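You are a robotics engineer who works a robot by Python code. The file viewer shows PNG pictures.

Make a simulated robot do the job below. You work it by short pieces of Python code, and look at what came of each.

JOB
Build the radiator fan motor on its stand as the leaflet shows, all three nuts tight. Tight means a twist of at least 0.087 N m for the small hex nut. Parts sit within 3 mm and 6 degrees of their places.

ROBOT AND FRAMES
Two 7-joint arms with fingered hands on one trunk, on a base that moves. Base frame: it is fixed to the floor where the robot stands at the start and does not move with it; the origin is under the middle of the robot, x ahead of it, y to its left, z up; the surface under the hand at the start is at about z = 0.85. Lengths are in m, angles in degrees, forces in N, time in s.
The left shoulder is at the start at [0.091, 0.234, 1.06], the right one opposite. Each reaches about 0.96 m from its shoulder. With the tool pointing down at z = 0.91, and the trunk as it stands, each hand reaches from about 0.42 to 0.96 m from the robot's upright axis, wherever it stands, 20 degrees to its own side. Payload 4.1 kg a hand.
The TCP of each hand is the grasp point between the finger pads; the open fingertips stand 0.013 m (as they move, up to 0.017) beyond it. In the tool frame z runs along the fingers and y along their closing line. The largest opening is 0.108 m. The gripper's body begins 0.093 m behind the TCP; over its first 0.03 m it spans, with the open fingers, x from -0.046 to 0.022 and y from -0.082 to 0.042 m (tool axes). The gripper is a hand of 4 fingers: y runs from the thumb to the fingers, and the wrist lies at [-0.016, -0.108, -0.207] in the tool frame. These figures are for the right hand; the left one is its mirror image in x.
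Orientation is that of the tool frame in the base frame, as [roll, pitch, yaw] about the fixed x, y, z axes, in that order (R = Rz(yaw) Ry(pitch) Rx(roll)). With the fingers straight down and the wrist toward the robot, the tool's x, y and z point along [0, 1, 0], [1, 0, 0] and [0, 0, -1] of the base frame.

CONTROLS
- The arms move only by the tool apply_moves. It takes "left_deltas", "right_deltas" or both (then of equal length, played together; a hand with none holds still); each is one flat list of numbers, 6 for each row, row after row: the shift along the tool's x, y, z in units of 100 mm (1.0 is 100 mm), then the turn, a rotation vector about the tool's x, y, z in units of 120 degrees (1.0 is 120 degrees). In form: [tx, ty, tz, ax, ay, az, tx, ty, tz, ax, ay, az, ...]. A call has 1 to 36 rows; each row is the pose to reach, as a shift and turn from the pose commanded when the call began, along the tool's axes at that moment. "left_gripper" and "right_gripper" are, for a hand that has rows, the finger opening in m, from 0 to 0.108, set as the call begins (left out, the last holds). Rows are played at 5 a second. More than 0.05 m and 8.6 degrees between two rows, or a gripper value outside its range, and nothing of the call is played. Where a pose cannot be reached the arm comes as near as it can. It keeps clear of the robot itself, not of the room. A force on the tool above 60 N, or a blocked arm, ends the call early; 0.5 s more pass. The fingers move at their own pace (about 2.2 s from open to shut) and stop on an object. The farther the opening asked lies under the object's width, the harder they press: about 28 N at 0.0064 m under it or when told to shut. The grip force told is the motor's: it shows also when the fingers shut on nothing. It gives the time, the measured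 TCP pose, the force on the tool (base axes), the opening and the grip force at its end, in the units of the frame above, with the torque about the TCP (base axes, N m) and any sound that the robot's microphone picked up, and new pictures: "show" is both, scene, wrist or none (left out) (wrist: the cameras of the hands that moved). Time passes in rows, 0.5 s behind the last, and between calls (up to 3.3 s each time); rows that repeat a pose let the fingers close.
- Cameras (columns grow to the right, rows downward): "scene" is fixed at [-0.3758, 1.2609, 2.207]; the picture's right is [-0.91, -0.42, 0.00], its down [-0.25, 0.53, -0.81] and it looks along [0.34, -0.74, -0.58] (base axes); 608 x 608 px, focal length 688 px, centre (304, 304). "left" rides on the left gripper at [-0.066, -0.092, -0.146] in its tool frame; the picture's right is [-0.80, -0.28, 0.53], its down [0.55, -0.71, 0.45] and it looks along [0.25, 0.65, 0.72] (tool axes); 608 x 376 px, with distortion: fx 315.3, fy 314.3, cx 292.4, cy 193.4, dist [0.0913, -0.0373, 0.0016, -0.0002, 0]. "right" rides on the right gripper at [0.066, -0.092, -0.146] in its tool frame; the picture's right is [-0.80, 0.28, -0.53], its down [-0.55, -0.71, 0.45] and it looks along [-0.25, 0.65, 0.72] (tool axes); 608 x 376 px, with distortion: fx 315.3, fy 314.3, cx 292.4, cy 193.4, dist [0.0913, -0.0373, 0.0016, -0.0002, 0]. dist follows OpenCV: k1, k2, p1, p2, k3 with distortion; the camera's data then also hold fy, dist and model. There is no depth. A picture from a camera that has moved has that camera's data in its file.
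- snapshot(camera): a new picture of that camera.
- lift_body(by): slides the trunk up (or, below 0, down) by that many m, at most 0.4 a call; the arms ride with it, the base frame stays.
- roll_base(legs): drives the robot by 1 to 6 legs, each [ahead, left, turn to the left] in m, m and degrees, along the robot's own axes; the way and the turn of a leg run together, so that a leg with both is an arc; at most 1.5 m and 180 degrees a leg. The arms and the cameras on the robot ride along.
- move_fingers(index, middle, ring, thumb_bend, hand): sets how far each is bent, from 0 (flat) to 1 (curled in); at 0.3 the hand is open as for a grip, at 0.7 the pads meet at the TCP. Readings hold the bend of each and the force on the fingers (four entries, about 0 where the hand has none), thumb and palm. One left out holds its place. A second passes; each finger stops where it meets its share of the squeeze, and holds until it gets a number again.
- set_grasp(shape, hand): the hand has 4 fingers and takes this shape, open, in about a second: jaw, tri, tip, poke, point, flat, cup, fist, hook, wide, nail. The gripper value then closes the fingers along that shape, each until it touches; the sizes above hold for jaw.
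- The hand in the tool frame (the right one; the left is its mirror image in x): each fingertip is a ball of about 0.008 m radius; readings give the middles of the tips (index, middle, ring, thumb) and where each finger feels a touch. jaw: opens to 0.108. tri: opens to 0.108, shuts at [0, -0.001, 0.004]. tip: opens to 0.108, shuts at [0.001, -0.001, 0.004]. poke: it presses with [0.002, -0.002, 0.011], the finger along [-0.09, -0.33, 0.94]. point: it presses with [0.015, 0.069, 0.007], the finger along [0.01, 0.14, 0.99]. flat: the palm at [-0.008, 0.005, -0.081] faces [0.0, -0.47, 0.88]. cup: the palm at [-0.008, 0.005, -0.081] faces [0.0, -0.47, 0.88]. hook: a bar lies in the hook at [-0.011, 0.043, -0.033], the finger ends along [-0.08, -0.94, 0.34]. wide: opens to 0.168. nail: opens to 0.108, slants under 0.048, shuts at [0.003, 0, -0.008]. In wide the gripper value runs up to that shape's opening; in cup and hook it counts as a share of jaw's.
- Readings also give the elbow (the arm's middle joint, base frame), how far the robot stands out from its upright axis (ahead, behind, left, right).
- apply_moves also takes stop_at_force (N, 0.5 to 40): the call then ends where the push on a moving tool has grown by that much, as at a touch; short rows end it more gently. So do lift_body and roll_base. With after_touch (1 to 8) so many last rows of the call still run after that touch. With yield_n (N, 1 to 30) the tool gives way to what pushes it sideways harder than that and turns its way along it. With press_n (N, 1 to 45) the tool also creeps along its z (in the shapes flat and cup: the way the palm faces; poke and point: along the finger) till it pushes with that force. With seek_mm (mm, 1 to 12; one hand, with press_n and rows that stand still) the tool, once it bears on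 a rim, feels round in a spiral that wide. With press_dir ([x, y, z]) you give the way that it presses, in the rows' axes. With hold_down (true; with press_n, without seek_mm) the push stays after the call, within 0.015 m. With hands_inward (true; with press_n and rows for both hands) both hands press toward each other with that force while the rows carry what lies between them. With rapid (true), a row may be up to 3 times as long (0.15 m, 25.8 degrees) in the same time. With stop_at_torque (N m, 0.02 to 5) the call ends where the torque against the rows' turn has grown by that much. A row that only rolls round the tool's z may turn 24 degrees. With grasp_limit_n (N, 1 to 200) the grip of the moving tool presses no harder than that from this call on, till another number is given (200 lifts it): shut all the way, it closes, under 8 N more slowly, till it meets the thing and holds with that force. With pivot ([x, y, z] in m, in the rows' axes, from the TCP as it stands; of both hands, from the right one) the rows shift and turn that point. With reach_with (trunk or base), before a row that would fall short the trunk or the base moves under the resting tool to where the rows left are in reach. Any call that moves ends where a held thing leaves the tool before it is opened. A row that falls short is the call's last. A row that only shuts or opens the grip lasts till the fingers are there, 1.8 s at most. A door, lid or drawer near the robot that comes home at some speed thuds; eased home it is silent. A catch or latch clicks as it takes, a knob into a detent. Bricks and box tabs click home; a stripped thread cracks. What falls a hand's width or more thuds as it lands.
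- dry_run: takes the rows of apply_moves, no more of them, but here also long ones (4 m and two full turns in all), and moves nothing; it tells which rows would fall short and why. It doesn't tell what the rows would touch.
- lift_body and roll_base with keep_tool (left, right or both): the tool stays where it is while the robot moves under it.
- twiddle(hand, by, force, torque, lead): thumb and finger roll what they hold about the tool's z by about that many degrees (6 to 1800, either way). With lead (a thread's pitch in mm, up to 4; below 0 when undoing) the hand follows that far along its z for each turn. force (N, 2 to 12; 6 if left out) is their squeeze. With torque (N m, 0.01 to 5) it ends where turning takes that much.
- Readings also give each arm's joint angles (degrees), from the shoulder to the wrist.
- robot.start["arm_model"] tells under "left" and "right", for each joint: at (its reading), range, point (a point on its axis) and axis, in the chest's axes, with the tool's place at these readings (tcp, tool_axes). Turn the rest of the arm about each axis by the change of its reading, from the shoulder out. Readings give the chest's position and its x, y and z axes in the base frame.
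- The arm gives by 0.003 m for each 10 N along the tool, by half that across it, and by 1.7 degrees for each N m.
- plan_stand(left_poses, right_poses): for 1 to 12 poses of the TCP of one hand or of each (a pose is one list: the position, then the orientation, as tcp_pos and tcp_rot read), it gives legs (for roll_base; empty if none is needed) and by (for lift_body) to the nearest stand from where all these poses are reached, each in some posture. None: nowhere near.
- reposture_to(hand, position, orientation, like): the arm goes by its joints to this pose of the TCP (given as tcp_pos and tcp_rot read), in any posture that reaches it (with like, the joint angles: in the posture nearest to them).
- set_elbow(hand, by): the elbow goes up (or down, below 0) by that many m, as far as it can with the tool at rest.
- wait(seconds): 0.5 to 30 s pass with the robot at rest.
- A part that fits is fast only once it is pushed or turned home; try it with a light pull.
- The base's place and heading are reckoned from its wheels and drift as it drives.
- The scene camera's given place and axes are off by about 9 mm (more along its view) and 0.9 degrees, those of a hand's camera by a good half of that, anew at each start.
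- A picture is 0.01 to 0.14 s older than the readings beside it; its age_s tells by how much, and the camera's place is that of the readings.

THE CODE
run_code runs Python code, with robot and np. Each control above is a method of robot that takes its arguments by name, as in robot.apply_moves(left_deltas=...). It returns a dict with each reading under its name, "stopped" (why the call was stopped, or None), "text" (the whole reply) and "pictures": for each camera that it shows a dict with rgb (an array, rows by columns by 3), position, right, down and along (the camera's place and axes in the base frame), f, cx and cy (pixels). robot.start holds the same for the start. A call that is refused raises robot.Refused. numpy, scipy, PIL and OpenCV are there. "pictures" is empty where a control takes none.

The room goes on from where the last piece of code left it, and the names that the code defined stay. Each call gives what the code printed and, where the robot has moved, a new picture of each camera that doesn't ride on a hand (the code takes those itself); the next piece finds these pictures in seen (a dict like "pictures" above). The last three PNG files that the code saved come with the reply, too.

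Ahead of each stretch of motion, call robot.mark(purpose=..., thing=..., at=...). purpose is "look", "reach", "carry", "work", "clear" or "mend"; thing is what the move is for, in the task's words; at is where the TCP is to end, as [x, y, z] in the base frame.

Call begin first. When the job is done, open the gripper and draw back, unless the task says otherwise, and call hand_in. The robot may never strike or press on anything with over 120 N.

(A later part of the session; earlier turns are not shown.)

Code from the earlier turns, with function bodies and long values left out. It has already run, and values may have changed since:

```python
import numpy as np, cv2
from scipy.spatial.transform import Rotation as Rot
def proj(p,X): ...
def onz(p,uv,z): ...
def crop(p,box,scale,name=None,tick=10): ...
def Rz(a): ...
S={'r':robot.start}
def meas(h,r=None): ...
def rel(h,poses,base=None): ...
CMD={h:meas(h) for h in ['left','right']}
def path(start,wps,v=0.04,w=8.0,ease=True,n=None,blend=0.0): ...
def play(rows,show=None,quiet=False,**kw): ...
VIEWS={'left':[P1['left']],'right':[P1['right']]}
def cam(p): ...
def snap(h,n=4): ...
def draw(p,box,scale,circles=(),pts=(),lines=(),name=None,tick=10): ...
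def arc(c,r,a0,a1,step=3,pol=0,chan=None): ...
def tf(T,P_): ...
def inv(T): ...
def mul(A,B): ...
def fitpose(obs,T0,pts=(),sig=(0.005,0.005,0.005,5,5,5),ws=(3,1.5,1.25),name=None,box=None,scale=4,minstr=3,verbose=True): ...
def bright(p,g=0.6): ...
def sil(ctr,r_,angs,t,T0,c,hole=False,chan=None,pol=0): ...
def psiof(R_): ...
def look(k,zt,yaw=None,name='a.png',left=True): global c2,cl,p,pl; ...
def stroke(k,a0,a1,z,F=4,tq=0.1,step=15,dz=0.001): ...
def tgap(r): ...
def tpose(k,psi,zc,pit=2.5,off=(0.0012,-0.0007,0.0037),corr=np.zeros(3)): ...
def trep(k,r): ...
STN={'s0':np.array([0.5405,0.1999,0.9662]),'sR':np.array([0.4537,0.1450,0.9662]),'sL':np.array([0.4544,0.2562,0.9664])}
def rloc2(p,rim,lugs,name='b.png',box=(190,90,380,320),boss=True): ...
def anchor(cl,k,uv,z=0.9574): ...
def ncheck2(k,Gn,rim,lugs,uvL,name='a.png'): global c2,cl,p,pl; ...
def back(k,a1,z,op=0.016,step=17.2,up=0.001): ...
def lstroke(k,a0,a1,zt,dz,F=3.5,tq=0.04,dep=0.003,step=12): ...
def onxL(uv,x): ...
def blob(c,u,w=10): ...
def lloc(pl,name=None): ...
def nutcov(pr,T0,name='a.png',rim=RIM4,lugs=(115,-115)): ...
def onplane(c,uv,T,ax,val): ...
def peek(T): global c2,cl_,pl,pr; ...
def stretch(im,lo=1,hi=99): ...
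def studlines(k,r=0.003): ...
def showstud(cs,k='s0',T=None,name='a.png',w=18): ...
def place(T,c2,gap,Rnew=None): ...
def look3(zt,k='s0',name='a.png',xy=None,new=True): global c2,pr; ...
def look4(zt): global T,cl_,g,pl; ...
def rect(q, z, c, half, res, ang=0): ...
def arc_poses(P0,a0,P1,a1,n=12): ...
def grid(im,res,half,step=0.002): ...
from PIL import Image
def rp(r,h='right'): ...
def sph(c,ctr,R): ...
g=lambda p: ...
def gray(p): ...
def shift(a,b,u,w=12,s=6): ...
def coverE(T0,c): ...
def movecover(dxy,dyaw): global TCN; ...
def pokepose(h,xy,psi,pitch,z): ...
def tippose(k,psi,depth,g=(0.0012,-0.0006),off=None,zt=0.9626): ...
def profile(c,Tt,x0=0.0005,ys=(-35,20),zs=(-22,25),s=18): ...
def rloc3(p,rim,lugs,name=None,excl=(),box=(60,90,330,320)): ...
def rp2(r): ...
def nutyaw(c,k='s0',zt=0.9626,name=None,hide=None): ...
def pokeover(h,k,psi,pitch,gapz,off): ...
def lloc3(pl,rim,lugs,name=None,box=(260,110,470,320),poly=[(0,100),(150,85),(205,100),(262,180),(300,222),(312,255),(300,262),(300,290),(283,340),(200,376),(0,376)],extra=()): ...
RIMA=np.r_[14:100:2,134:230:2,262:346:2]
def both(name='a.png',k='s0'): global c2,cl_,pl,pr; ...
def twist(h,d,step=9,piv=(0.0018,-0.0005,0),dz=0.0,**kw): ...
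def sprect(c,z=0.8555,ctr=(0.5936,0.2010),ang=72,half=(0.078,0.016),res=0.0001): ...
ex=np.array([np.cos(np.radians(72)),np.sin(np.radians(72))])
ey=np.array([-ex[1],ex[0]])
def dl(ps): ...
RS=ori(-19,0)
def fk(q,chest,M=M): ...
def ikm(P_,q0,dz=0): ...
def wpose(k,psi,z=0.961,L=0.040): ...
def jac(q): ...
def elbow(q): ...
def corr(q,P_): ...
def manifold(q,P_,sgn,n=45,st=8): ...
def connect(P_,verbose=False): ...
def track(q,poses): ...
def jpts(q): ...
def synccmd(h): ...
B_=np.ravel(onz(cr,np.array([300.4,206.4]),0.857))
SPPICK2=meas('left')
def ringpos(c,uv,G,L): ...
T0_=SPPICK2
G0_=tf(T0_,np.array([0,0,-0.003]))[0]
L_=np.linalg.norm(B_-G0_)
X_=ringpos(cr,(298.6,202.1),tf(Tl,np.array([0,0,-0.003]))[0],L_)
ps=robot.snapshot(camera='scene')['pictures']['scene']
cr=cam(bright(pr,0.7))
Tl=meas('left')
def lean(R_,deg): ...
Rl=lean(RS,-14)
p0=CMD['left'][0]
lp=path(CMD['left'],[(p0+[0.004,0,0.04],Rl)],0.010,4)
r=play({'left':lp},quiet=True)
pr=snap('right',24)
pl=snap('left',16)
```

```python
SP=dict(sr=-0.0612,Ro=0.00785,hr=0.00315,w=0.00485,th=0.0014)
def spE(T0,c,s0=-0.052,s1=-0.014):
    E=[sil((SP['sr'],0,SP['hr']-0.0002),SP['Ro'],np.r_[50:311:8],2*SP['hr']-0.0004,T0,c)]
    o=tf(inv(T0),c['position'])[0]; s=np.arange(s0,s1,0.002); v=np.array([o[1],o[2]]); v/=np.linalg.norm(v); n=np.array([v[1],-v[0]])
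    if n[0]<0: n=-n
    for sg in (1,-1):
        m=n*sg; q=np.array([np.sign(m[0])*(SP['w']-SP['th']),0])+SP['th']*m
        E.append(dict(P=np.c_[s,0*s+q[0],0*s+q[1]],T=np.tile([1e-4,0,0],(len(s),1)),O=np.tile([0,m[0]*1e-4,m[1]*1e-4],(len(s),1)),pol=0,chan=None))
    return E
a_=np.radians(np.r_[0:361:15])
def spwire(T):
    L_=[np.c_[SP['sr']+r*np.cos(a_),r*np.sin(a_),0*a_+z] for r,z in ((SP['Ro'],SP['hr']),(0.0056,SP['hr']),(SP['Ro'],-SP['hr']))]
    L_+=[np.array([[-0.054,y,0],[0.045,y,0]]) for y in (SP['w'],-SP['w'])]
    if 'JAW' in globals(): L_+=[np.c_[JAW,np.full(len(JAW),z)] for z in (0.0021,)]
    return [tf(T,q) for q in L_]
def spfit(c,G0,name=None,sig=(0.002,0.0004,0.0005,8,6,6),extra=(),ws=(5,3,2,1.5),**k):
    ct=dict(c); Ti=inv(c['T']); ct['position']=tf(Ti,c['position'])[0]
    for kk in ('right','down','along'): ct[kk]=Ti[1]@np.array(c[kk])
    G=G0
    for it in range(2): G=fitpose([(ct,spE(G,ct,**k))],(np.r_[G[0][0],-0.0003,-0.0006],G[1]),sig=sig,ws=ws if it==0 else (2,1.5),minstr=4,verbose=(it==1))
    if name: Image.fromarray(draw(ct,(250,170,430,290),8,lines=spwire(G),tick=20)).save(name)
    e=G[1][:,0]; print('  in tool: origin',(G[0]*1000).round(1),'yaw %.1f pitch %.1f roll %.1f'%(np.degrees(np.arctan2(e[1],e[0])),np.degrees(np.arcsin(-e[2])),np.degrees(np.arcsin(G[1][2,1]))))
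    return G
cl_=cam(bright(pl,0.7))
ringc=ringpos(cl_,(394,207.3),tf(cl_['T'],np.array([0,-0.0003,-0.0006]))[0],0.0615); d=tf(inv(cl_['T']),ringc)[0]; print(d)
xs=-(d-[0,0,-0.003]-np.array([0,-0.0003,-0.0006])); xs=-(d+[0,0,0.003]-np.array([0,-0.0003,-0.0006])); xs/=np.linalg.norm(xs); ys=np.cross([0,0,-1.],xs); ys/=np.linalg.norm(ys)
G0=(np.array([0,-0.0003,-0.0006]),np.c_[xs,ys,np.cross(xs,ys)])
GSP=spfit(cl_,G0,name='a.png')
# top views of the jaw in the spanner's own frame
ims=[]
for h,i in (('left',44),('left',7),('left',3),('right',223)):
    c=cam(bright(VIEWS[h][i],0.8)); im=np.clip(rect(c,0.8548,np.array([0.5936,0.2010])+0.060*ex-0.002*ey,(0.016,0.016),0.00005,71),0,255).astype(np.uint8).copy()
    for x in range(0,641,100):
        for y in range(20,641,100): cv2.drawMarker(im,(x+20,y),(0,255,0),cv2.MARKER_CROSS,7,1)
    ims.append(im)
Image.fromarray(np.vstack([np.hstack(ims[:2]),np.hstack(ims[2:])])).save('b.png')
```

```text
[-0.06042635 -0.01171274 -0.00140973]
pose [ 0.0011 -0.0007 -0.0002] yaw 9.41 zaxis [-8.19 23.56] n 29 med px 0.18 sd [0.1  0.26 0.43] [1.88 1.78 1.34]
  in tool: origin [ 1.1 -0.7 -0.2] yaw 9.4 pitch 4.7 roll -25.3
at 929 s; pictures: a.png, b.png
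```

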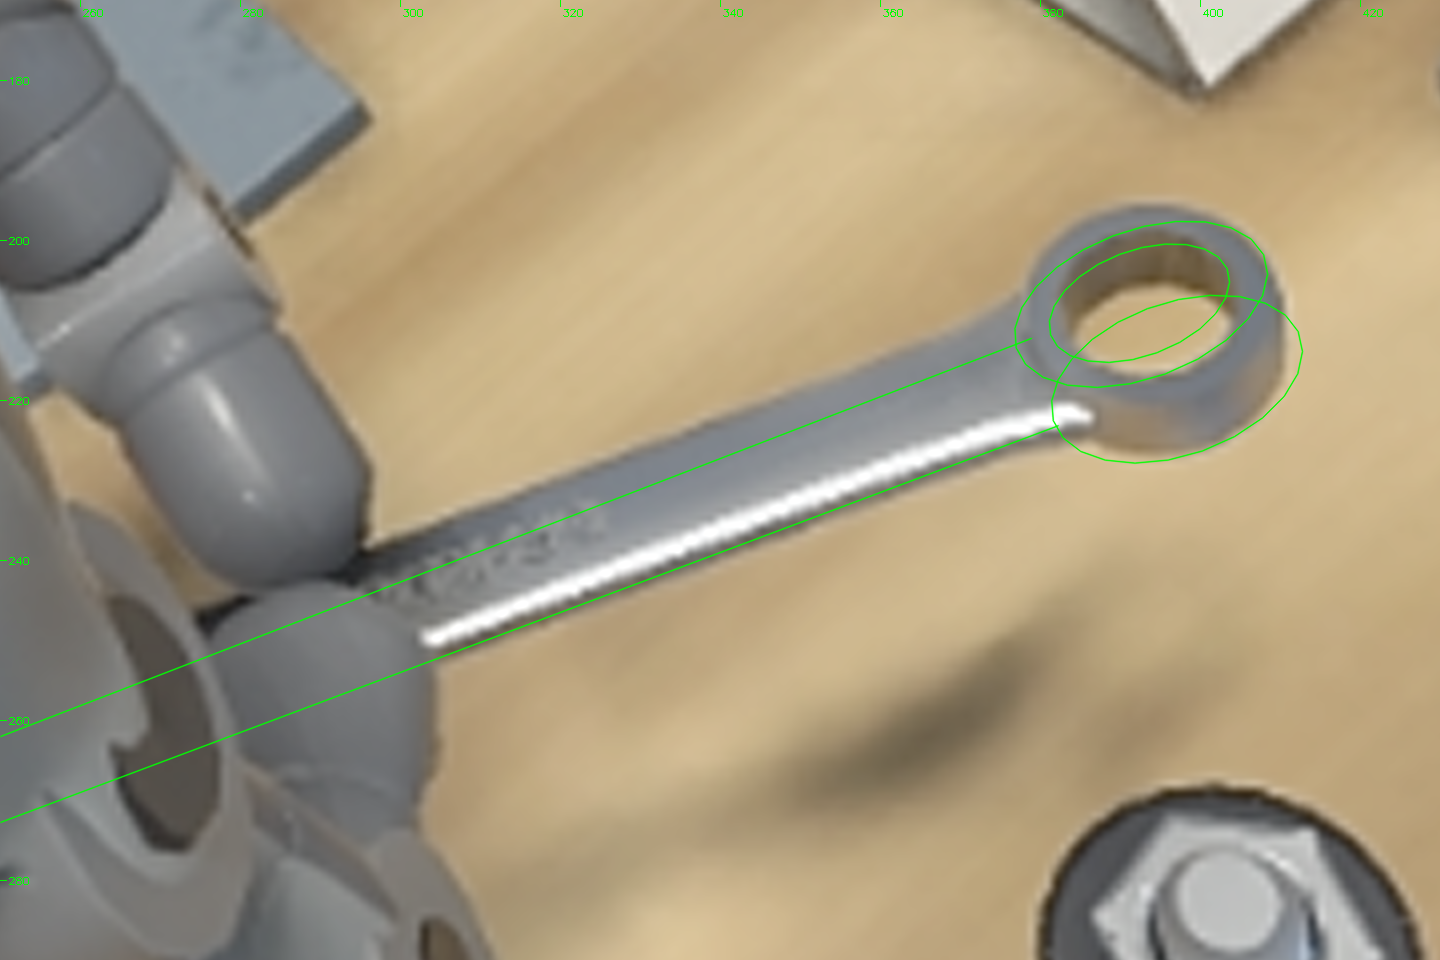

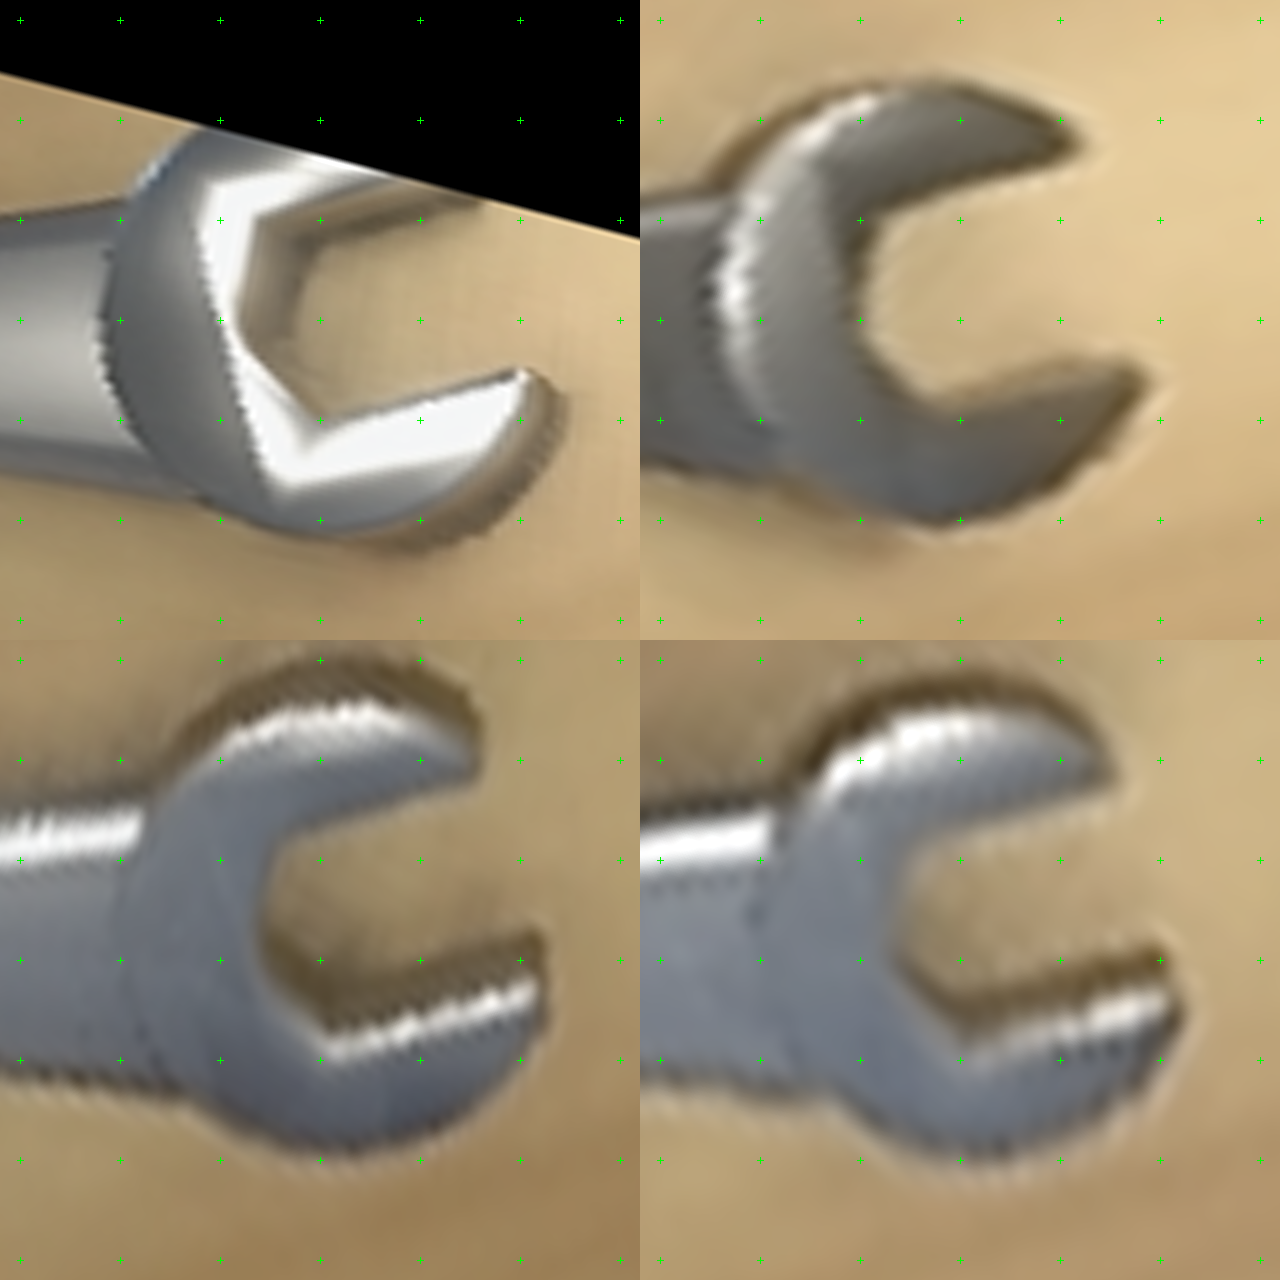

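```python
def spE(T0,c,s0=-0.050,s1=-0.014,inner=True):
    E=[sil((SP['sr'],0,SP['hr']-0.0002),SP['Ro'],np.r_[50:311:8],2*SP['hr']-0.0004,T0,c)]
    if inner: E+=[arc((SP['sr'],0,SP['hr']),0.0057,0,359,10)]
    o=tf(inv(T0),c['position'])[0]; s=np.arange(s0,s1,0.002); v=np.array([o[1],o[2]]); v/=np.linalg.norm(v); n=np.array([v[1],-v[0]])
    if n[0]<0: n=-n
    for sg in (1,-1):
        m=n*sg; q=np.array([np.sign(m[0])*(SP['w']-SP['th']),0])+SP['th']*m
        E.append(dict(P=np.c_[s,0*s+q[0],0*s+q[1]],T=np.tile([1e-4,0,0],(len(s),1)),O=np.tile([0,m[0]*1e-4,m[1]*1e-4],(len(s),1)),pol=0,chan=None))
    return E
def spR(yaw,pitch,roll=0): return Rot.from_euler('ZYX',[yaw,pitch,180+roll],degrees=True).as_matrix()
def intool(c):
    ct=dict(c); Ti=inv(c['T']); ct['position']=tf(Ti,c['position'])[0]
    for kk in ('right','down','along'): ct[kk]=Ti[1]@np.array(c[kk])
    return ct
ct=intool(cl_)
# ring centre ray: candidates along it
p0=np.array(ct['position']); d=np.ravel(onz(ct,np.array([394,207.3]),0.0))-p0; d/=np.linalg.norm(d)
cr=rloc3(pr,RIMA,[-115,0],box=(200,40,400,220)); Tl=cl_['T']
for L_ in (0.158,0.163,0.168,0.173,0.178):
    X_=p0+d*L_; u=proj(cr,tf(Tl,X_))[0]; w=np.linalg.norm(np.diff(proj(ct,np.array([X_+np.cross(d,[0,0,1.])/np.linalg.norm(np.cross(d,[0,0,1.]))*s*0.00785 for s in (-1,1)])),axis=0))
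    print(L_,(X_*1000).round(1),'right px',u.round(1),'ring px',w.round(1))
```

```text
localize d [-0.1  2.2 -0.5] [-0.23 -0.22 -0.21] res []
0.158 [-60.5 -13.7  -4.9] right px [337.4 167.7] ring px 34.4
0.163 [-60.4 -11.2  -0.6] right px [335.9 171.5] ring px 33.4
0.168 [-60.3  -8.7   3.7] right px [334.3 175.3] ring px 32.4
0.173 [-60.2  -6.2   8.1] right px [332.8 179. ] ring px 31.4
0.178 [-60.1  -3.7  12.4] right px [331.4 182.7] ring px 30.5
at 929 s; pictures: none, as the robot has not moved
```

```python
JAW=None
def jawoutline():
    c=np.array([0.0621,0.0017]); u=np.array([np.cos(np.radians(15)),np.sin(np.radians(15))]); v=np.array([-u[1],u[0]]); w=0.00525
    hc=c-u*0.0019; pts=[c+u*0.0072+v*w,c-u*0.003+v*w,c-u*0.00606,c-u*0.003-v*w,c+u*0.0072-v*w]
    pts+=[hc+0.011*(u*np.cos(t)+v*np.sin(t)) for t in np.radians(np.r_[-33:-328:-14])]+[pts[0]]
    return np.array(pts),c
JAW,JC=jawoutline()
def spfit(c,G0,name=None,sig=(0.002,0.0004,0.0005,5,4,4),ws=(3,2,1.5),pts=(),obs=None,**k):
    ct=intool(c); G=G0
    for it in range(2): G=fitpose([(ct,spE(G,ct,**k))]+(obs(G) if obs else []),(np.r_[G[0][0],-0.0003,-0.0006],G[1]),pts=pts,sig=sig,ws=ws if it==0 else (2,1.5),minstr=4,verbose=(it==1))
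    if name: Image.fromarray(draw(ct,(250,170,430,290),8,lines=spwire(G),tick=20)).save(name)
    e=G[1][:,0]; print('  in tool: origin',(G[0]*1000).round(1),'yaw %.1f pitch %.1f roll %.1f'%(np.degrees(np.arctan2(e[1],e[0])),np.degrees(np.arcsin(-e[2])),np.degrees(np.arcsin(G[1][2,1]))),'jaw',(tf(G,np.r_[JC,0])[0]*1000).round(1))
    return G
for y,p in ((4.3,13),(3,15),(6,10)):
    GSP=spfit(cl_,(np.array([0.0,-0.0003,-0.0006]),spR(y,p)),name='a.png')
Image.fromarray(draw(cr,(315,160,355,200),20,lines=spwire(mul(Tl,GSP)),tick=10)).save('b.png')
```

```text
pose [ 0.0003  0.0002 -0.0012] yaw 5.40 zaxis [-13.25   2.07] n 85 med px 0.18 sd [0.11 0.25 0.4 ] [0.88 0.56 0.31]
  in tool: origin [ 0.3  0.2 -1.2] yaw 5.4 pitch 13.1 roll -3.2 jaw [ 60.6   4.2 -15.4]
pose [ 0.0003  0.0002 -0.0012] yaw 5.49 zaxis [-13.14   2.24] n 86 med px 0.18 sd [0.11 0.25 0.4 ] [0.86 0.56 0.31]
  in tool: origin [ 0.3  0.2 -1.2] yaw 5.5 pitch 13.0 roll -3.4 jaw [ 60.7   4.3 -15.3]
pose [ 0.0003  0.0002 -0.0012] yaw 5.48 zaxis [-13.15   2.24] n 86 med px 0.18 sd [0.11 0.25 0.4 ] [0.86 0.55 0.31]
  in tool: origin [ 0.3  0.2 -1.2] yaw 5.5 pitch 13.0 roll -3.4 jaw [ 60.7   4.3 -15.3]
at 929 s; pictures: a.png, b.png
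```

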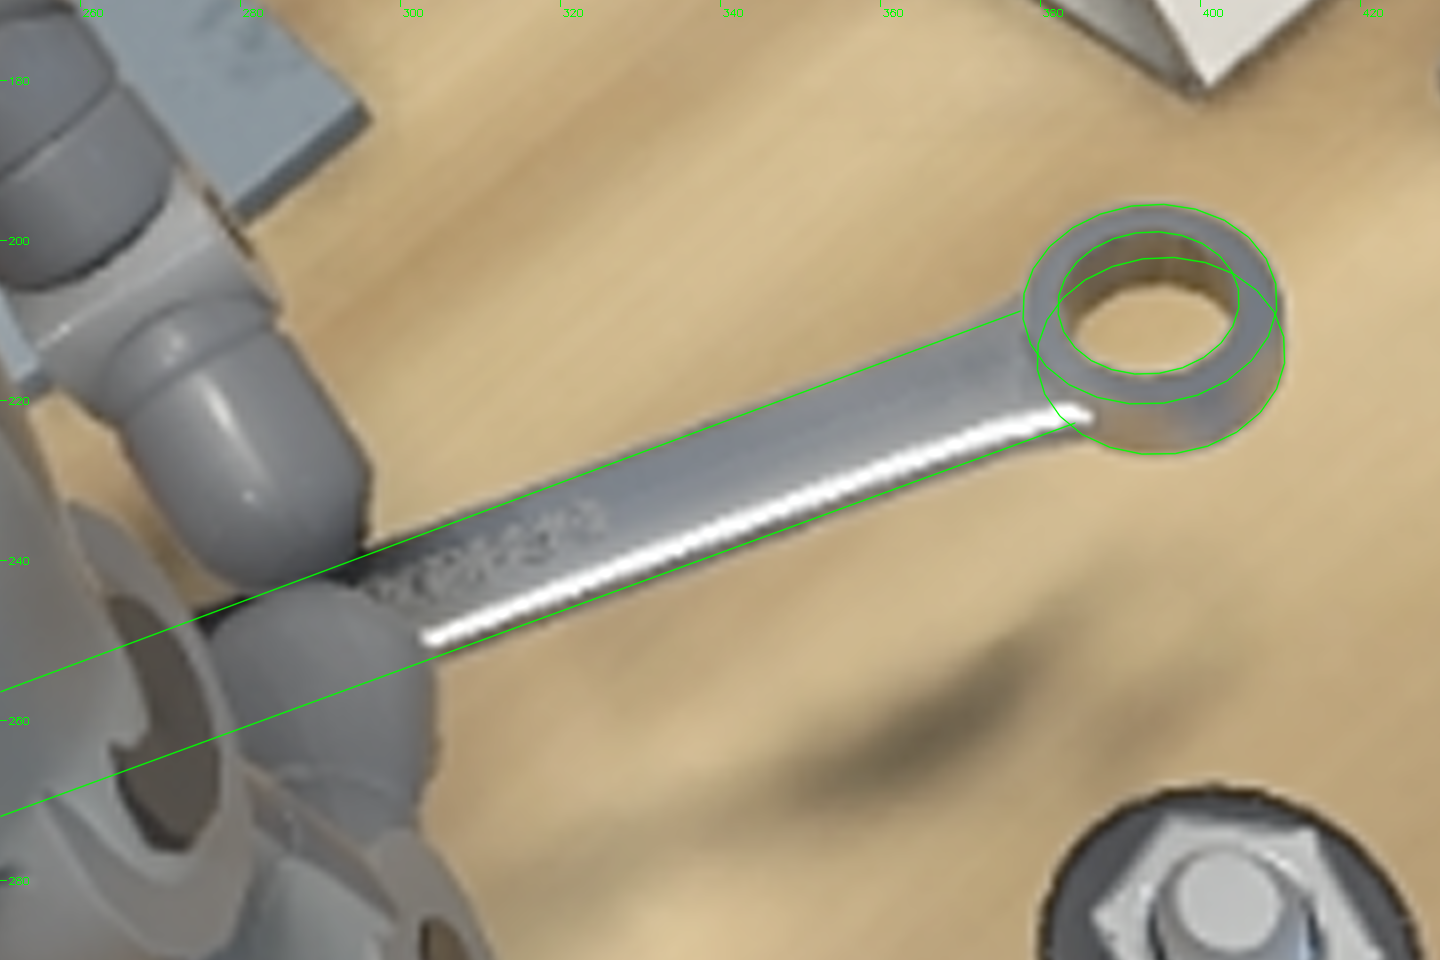

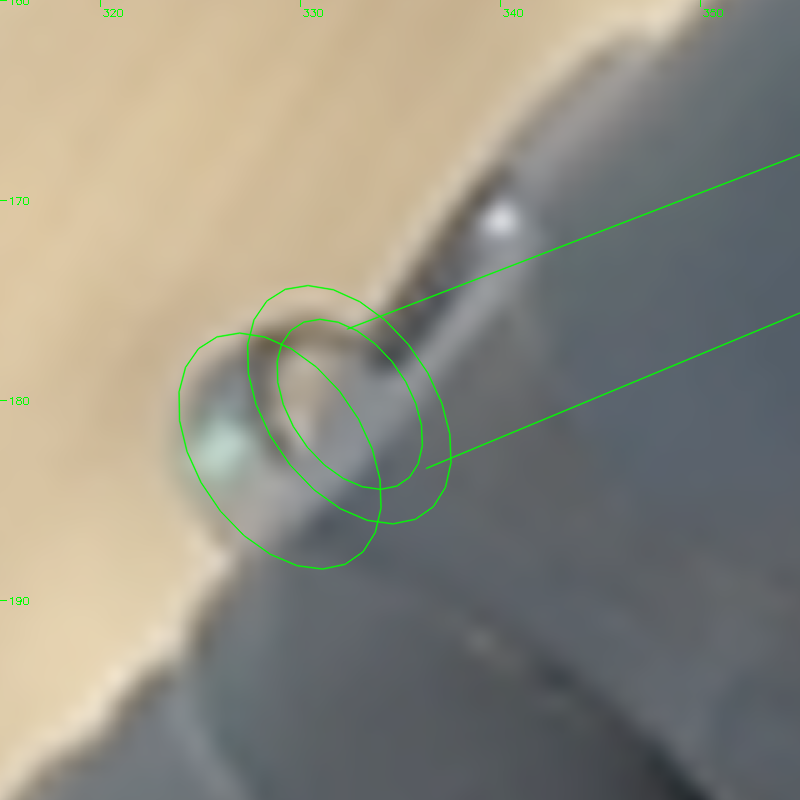

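```python
NUTC={'s0':np.array([0.5415,0.2011]),'sR':np.array([0.4551,0.1460]),'sL':np.array(STN['sL'][:2])}
OFFL=np.array([-0.0003,0.0002,-0.0012])
def sppose(k,phi,back=0.0,dz=0.0,tilt=2.0,side=0.0):
    R_=Rz(phi-15)@Rot.from_euler('y',tilt,degrees=True).as_matrix(); u=np.array([np.cos(np.radians(phi)),np.sin(np.radians(phi)),0]); v=np.array([-u[1],u[0],0])
    return (np.r_[NUTC[k],0.9603+dz]-u*back+v*side-R_@np.r_[JC,0],R_)
def handfor(Tsp,off=None):
    H_=mul(Tsp,inv(GSP)); return (H_[0]-(OFFL if off is None else off),H_[1])
for k,ph in (('s0',(99,80,60)),('sR',(51,30,10)),('sL',(6,-15,-35))):
    for p_ in ph:
        H_=handfor(sppose(k,p_)); q,m,j=ikm(H_,np.array(S['r']['left_joint angles'])); print(k,p_,H_[0].round(3),'psi %.0f'%psiof(H_[1]),q.round(0),'margin %.0f j%d'%(m,j))
H1=handfor(sppose('s0',99,0.017,0.005)); p0,R0_=CMD['left']
lp=path(CMD['left'],[(np.array([0.604,0.205,0.972]),R0_),(H1[0]+[0.015,-0.003,0.008],H1[1]),H1],0.018,4,blend=1.2)
t=robot.dry_run(left_deltas=rel('left',lp))['text']; print(len(lp),t.split('\n')[0])
# nearest approach of the jaw's head to the motor on the way
for P_ in lp:
    J_=tf(mul(P_,GSP),np.r_[JC,0])[0]; print(J_.round(3),round(1000*np.linalg.norm(J_[:2]-NUTC['s0'])),end=' | ')
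```

```text
s0 99 [0.537 0.138 0.963] psi -1 [ 51.  65. -28. 135.  63. -88.  75.] margin 9 j4
s0 80 [0.517 0.143 0.963] psi -20 [ 45.  64. -18. 133.  76. -83.  52.] margin 11 j4
s0 60 [0.499 0.155 0.963] psi -40 [ 45.  71. -18. 127.  95. -75.  28.] margin 17 j4
sR 51 [0.406 0.108 0.963] psi -49 [ 41.  64.  -7. 142.  98. -83.  34.] margin 2 j4
sR 30 [0.395 0.128 0.963] psi -70 [ 49.  78. -21. 133. 120. -71.   3.] margin 11 j4
sR 10 [0.393 0.15  0.963] psi -90 [ 57.  77. -29. 124. 133. -80. -21.] margin 20 j4
sL 6 [0.393 0.264 0.963] psi -94 [-56. 128.  61. 104. 159. -78. -65.] margin 5 j5
sL -15 [0.4   0.285 0.963] psi -115 [ 84.  89. -69. 107. 148. -97. -67.] margin 16 j5
sL -35 [0.414 0.302 0.963] psi -135 [ 112.   81. -106.  102.  150. -101.  -93.] margin 14 j5
11 every row is in reach
[0.631 0.276 0.931] 117 | [0.63  0.271 0.947] 113 | [0.628 0.264 0.961] 107 | [0.622 0.255 0.97 ] 97 | [0.612 0.243 0.973] 82 | [0.6   0.23  0.973] 65 | [0.588 0.216 0.974] 49 | [0.576 0.202 0.974] 35 | [0.563 0.19  0.973] 24 | [0.551 0.183 0.97 ] 21 | [0.544 0.184 0.966] 17 |
at 929 s; pictures: scene
```

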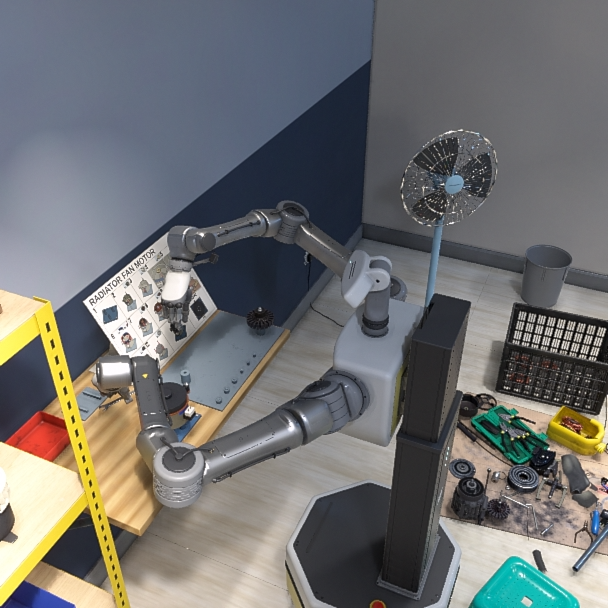

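```python
robot.mark(purpose='carry',thing='spanner',at=[float(v) for v in H1[0]])
r=play({'left':lp},quiet=True); rp(r,'left')
pr=snap('right',24); pl=snap('left',16)
Image.fromarray(np.vstack([np.clip(bright(q,0.7)['rgb'],0,255).astype(np.uint8) for q in (pr,pl)])).resize((1216,1504),Image.BICUBIC).save('a.png')
Image.fromarray(crop(bright(pr,0.7),(270,90,370,200),10,None,tick=10)).save('b.png')
```

```text
t 932.1 stop None p [0.5391 0.121  0.9672] psi -1.4 F [0.4, 0.3, 0.1] T [-0.03, 0.02, -0.02] open 0.0001 gf 20.2 ff [0.1, 0.0, 0.1, 0.1, 0.0, 0.0] 
   touch None tips [[-0.0034, 0.0041, -0.0081], [-0.003, -0.0062, -0.0103]] gap 10.3
at 933 s; pictures: scene, a.png, b.png
```

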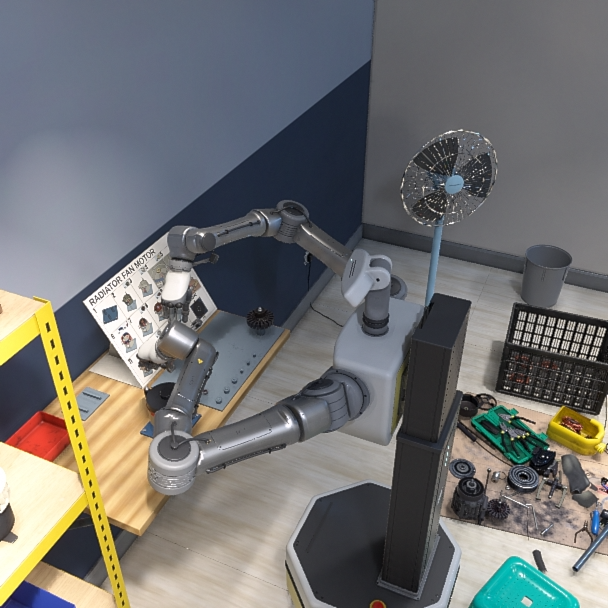

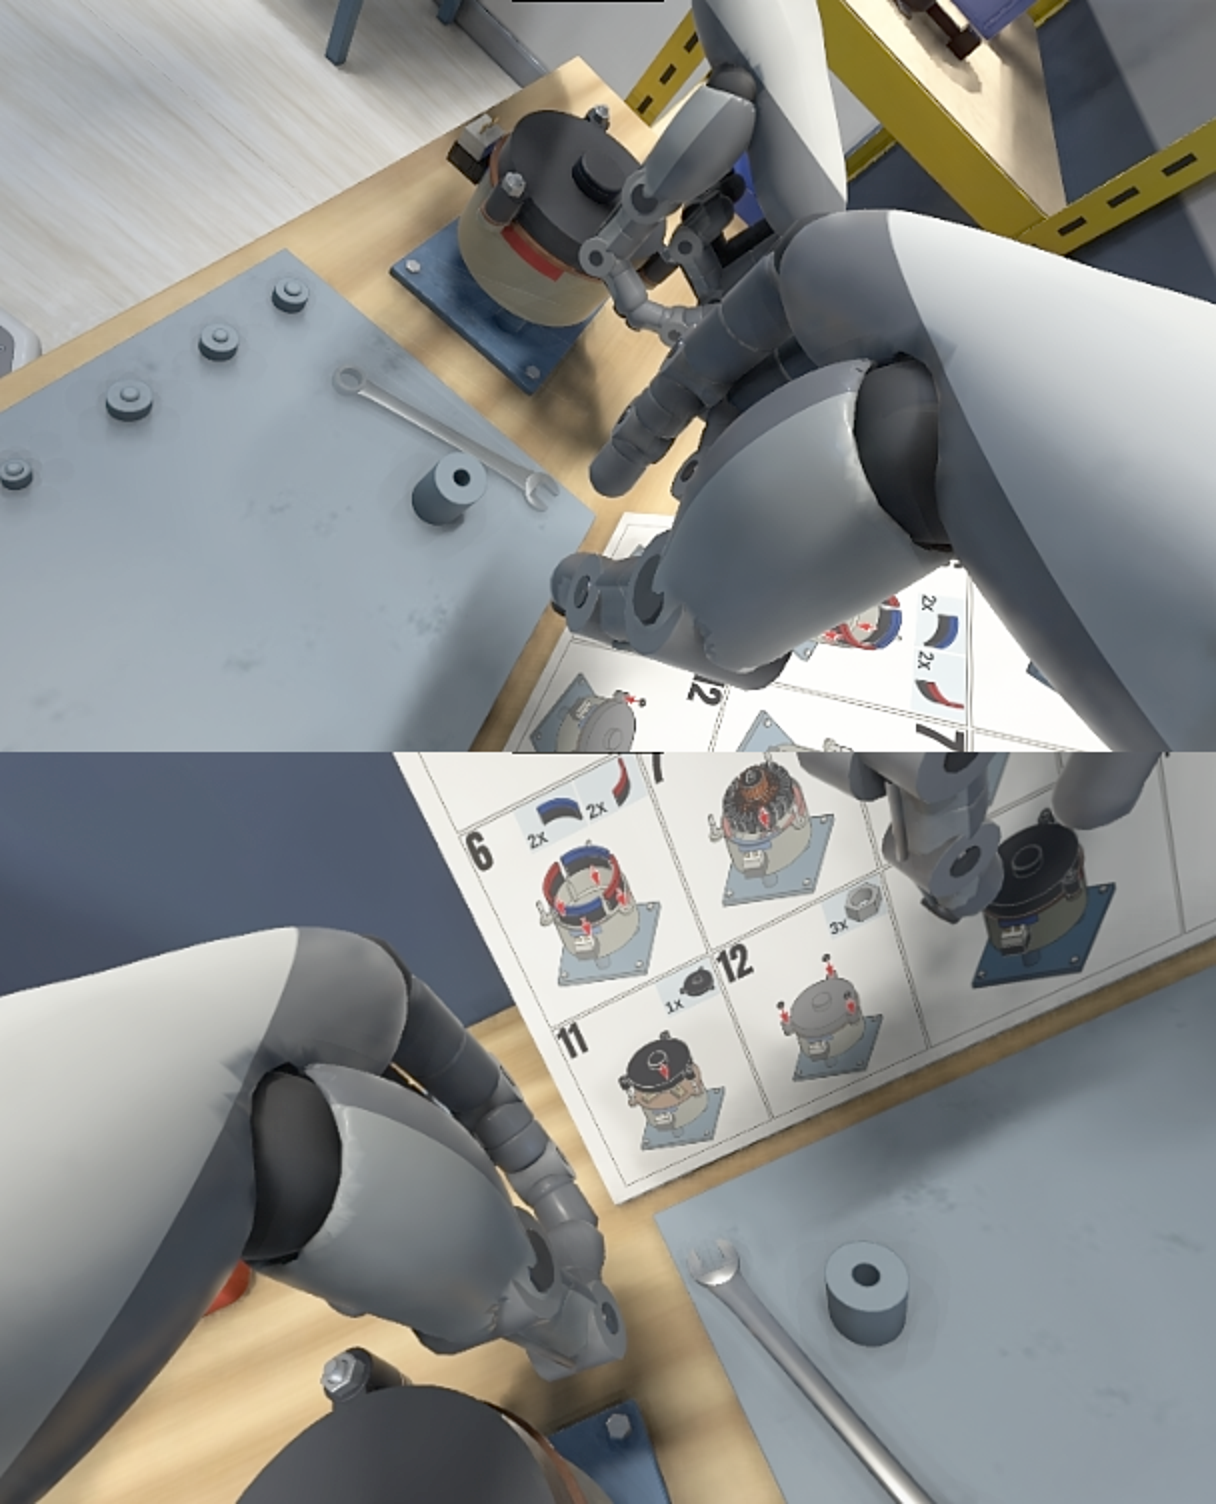

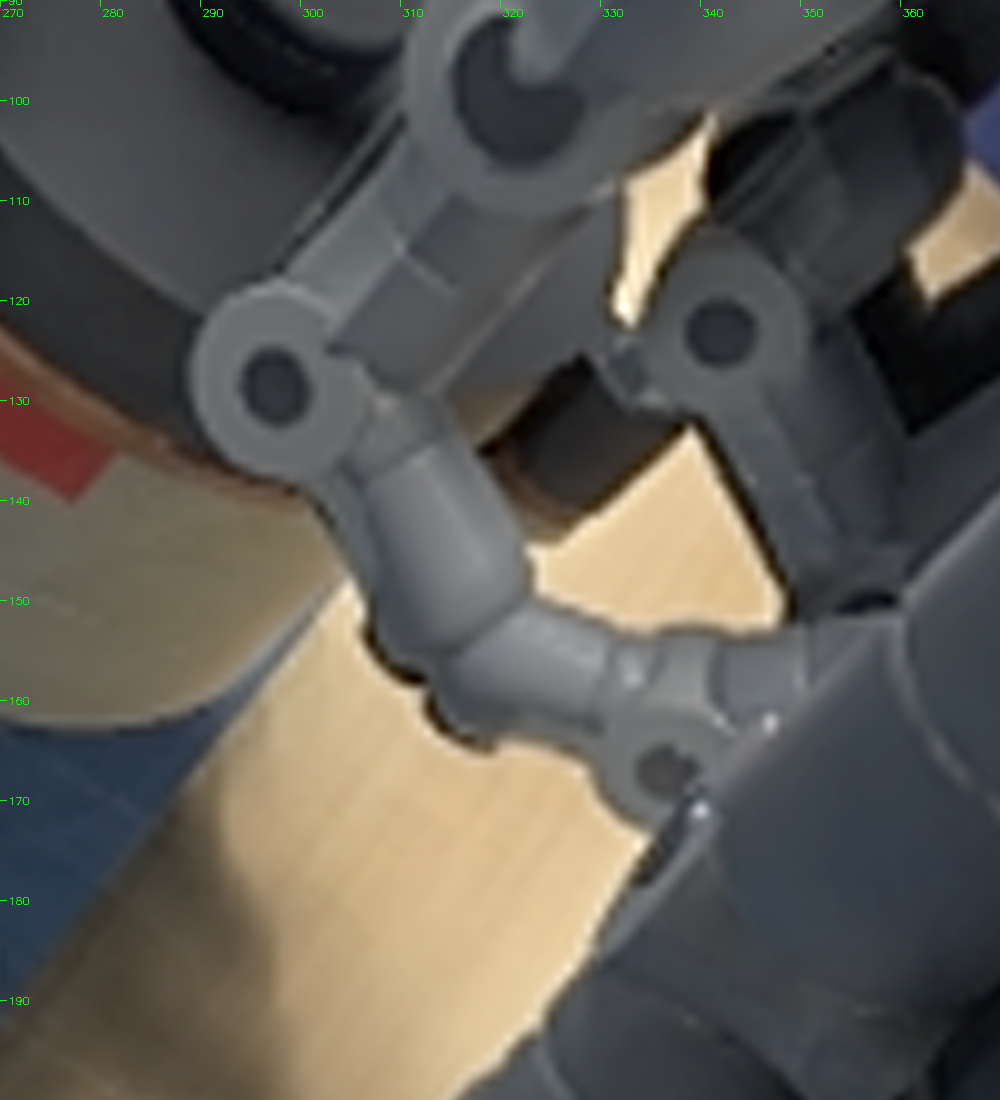

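```python
print([l for l in S['r']['text'].split('\n') if not l.startswith(('left_','right_','chest','trunk','robot x','stands'))])
pr=snap('right',24); pl=snap('left',16)
cr=rloc3(pr,np.r_[134:230:2,262:300:2],[-115],box=(200,40,400,220))
cl_=cam(bright(pl,0.7))
def topview(c,z,x0,x1,y0,y1,res=0.00025):
    # picture: x to the right, y up
    im=np.clip(rect(c,z,np.array([(x0+x1)/2,(y0+y1)/2]),((x1-x0)/2,(y1-y0)/2),res,0),0,255).astype(np.uint8).copy()
    for x in np.arange(np.ceil(x0*50)/50,x1,0.02):
        cv2.putText(im,'%.2f'%x,(int((x-x0)/res),12),0,0.4,(255,0,0),1)
        for y in np.arange(np.ceil(y0*50)/50,y1,0.02): cv2.drawMarker(im,(int((x-x0)/res),int((y1-y)/res)),(255,0,0),cv2.MARKER_CROSS,5,1)
    for y in np.arange(np.ceil(y0*50)/50,y1,0.02): cv2.putText(im,'%.2f'%y,(0,int((y1-y)/res)),0,0.4,(255,0,0),1)
    return im
Image.fromarray(np.vstack([topview(cr,0.858,0.33,0.66,-0.08,0.15),topview(cl_,0.858,0.33,0.66,0.02,0.15)])).save('a.png')
```

```text
['time_s: 932.1', "left joints allow a turn about the tool's z of: [240.0, -100.0]"]
localize d [-2.7  2.1 -1.4] [-0.19 -0.15 -0.83] res []
at 933 s; pictures: a.png
```

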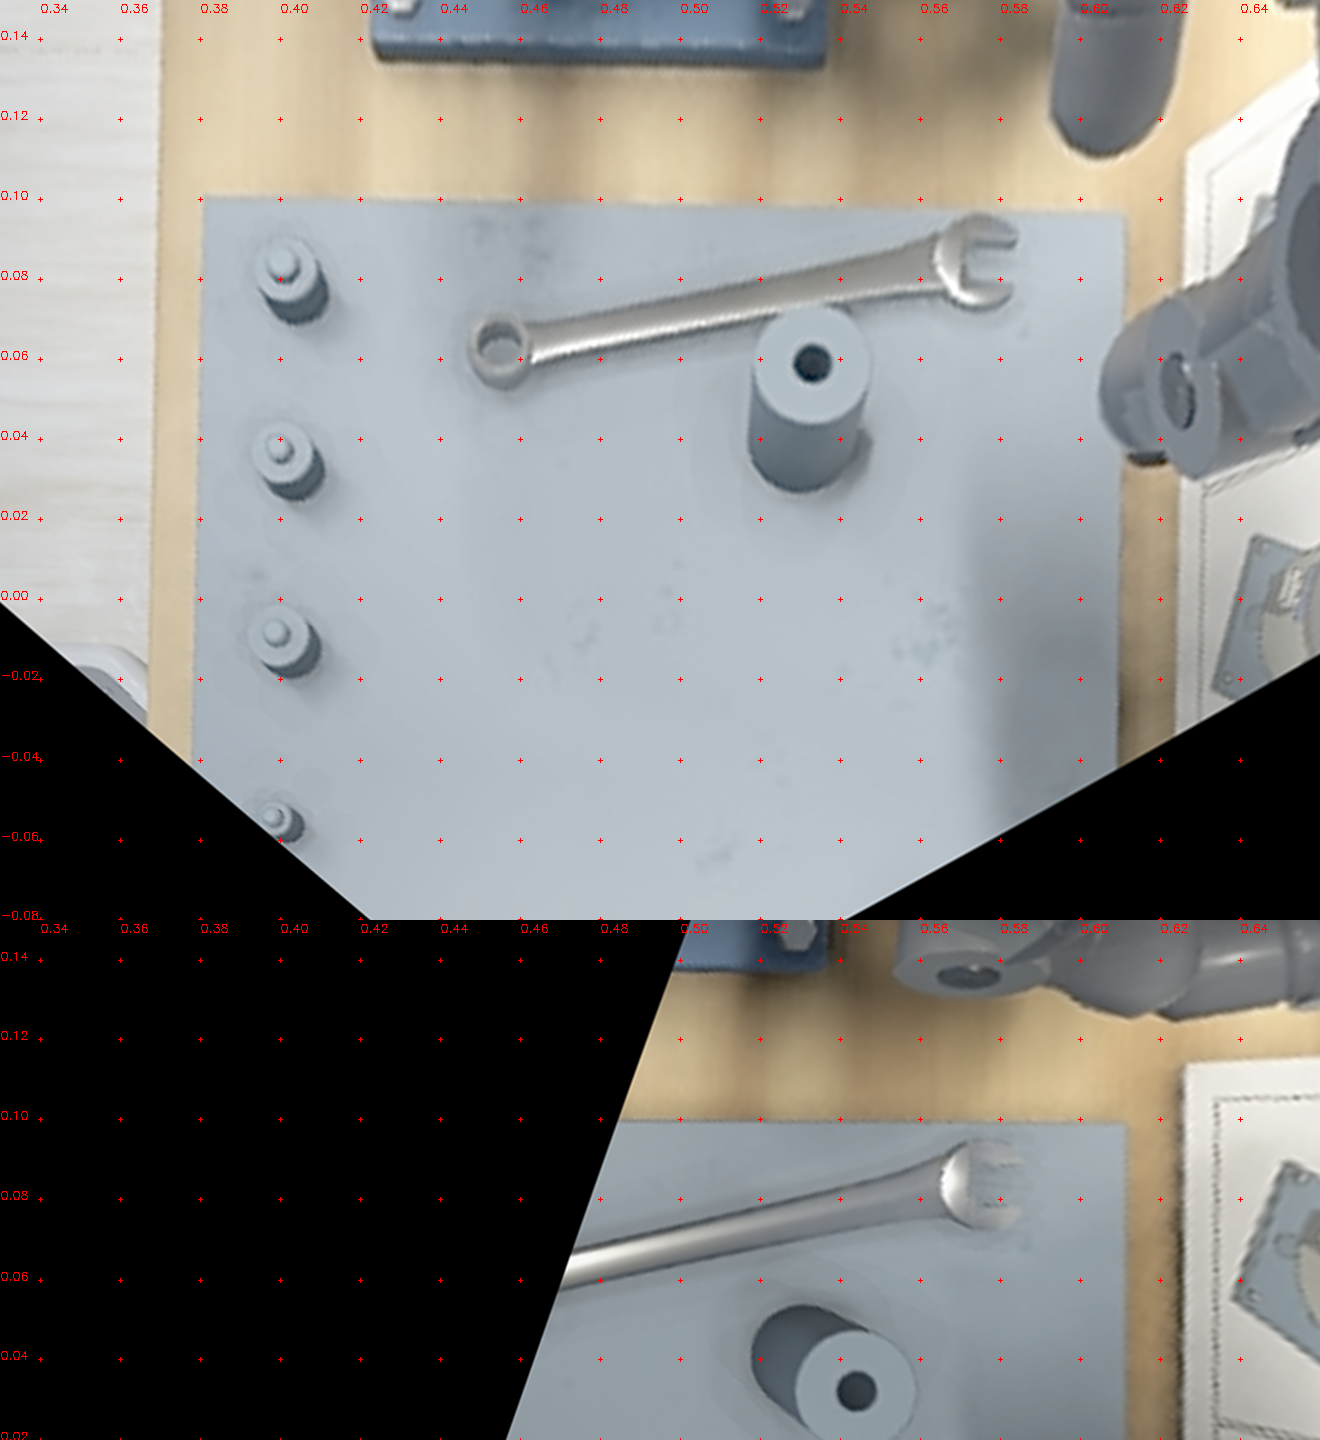

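```python
from PIL import Image
a=robot.snapshot(camera='scene'); b=robot.snapshot(camera='right'); c=robot.snapshot(camera='left')
print(a.keys())
def gp(r,n):
    return r['pictures'][n] if 'pictures' in r else r
for r,n in [(a,'scene'),(b,'right'),(c,'left')]:
    p=gp(r,n); im=Image.fromarray(p['rgb']); im=im.resize((im.width*2,im.height*2),Image.LANCZOS); im.save(f'now_{n}.png')
print(S['r']['text'][:3000])
```

```text
dict_keys(['stopped', 'text', 'taken', 'pictures'])
time_s: 932.1
left_tcp_pos: [0.5391, 0.121, 0.9672]
left_tcp_rot: [178.2, 15.1, 88.6]
left_force: [0.4, 0.3, 0.1]
left_wrist_torque: [-0.03, 0.02, -0.02]
left_opening: 0.0001
left_gripper_force: 20.2
left_shape: nail
left_bend: [0.75, 1.0, 1.0, 0.3]
left_finger forces: [0.1, 0.0, 0.1, 0.1, 0.0, 0.0]
left_fingertips: [[-0.0034, 0.0041, -0.0081], [0.0092, -0.0026, -0.0636], [0.028, -0.005, -0.0705], [-0.003, -0.0062, -0.0103]]
left_joint angles: [70.9, 78.2, -55.9, 136.5, 65.4, -69.5, 84.6]
left_elbow: [0.2501, 0.4873, 1.1069]
right_tcp_pos: [0.5597, -0.0153, 1.0193]
right_tcp_rot: [-180.0, -0.1, -170.3]
right_force: [-0.7, -0.6, -0.4]
right_wrist_torque: [0.03, 0.03, 0.01]
right_opening: 0.0243
right_gripper_force: 0.1
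right_shape: tip
right_bend: [0.62, 0.93, 0.95, 0.61]
right_finger forces: [0.0, 0.0, 0.1, 0.0, 0.1, 0.1]
right_fingertips: [[0.0, 0.0176, 0.0044], [-0.0097, -0.0048, -0.0506], [-0.0272, -0.0084, -0.0599], [-0.0014, -0.019, 0.0035]]
right_joint angles: [100.6, 41.4, -67.8, 90.8, 123.8, -66.7, -29.2]
right_elbow: [0.406, -0.4005, 1.1832]
left joints allow a turn about the tool's z of: [240.0, -100.0]
trunk travel left (down, up): [-0.552, 0.388]
robot x, y, heading: [-0.0406, -0.0697, 0.1]
stands out: [0.684, 0.289, 0.626, 0.399]
chest position: [-0.0376, -0.0695, 1.0456]
chest axes: [[1.0, -0.0009, -0.0043], [0.0009, 1.0, -0.0012], [0.0043, 0.0012, 1.0]]
at 933 s; pictures: now_scene.png, now_right.png, now_left.png
```

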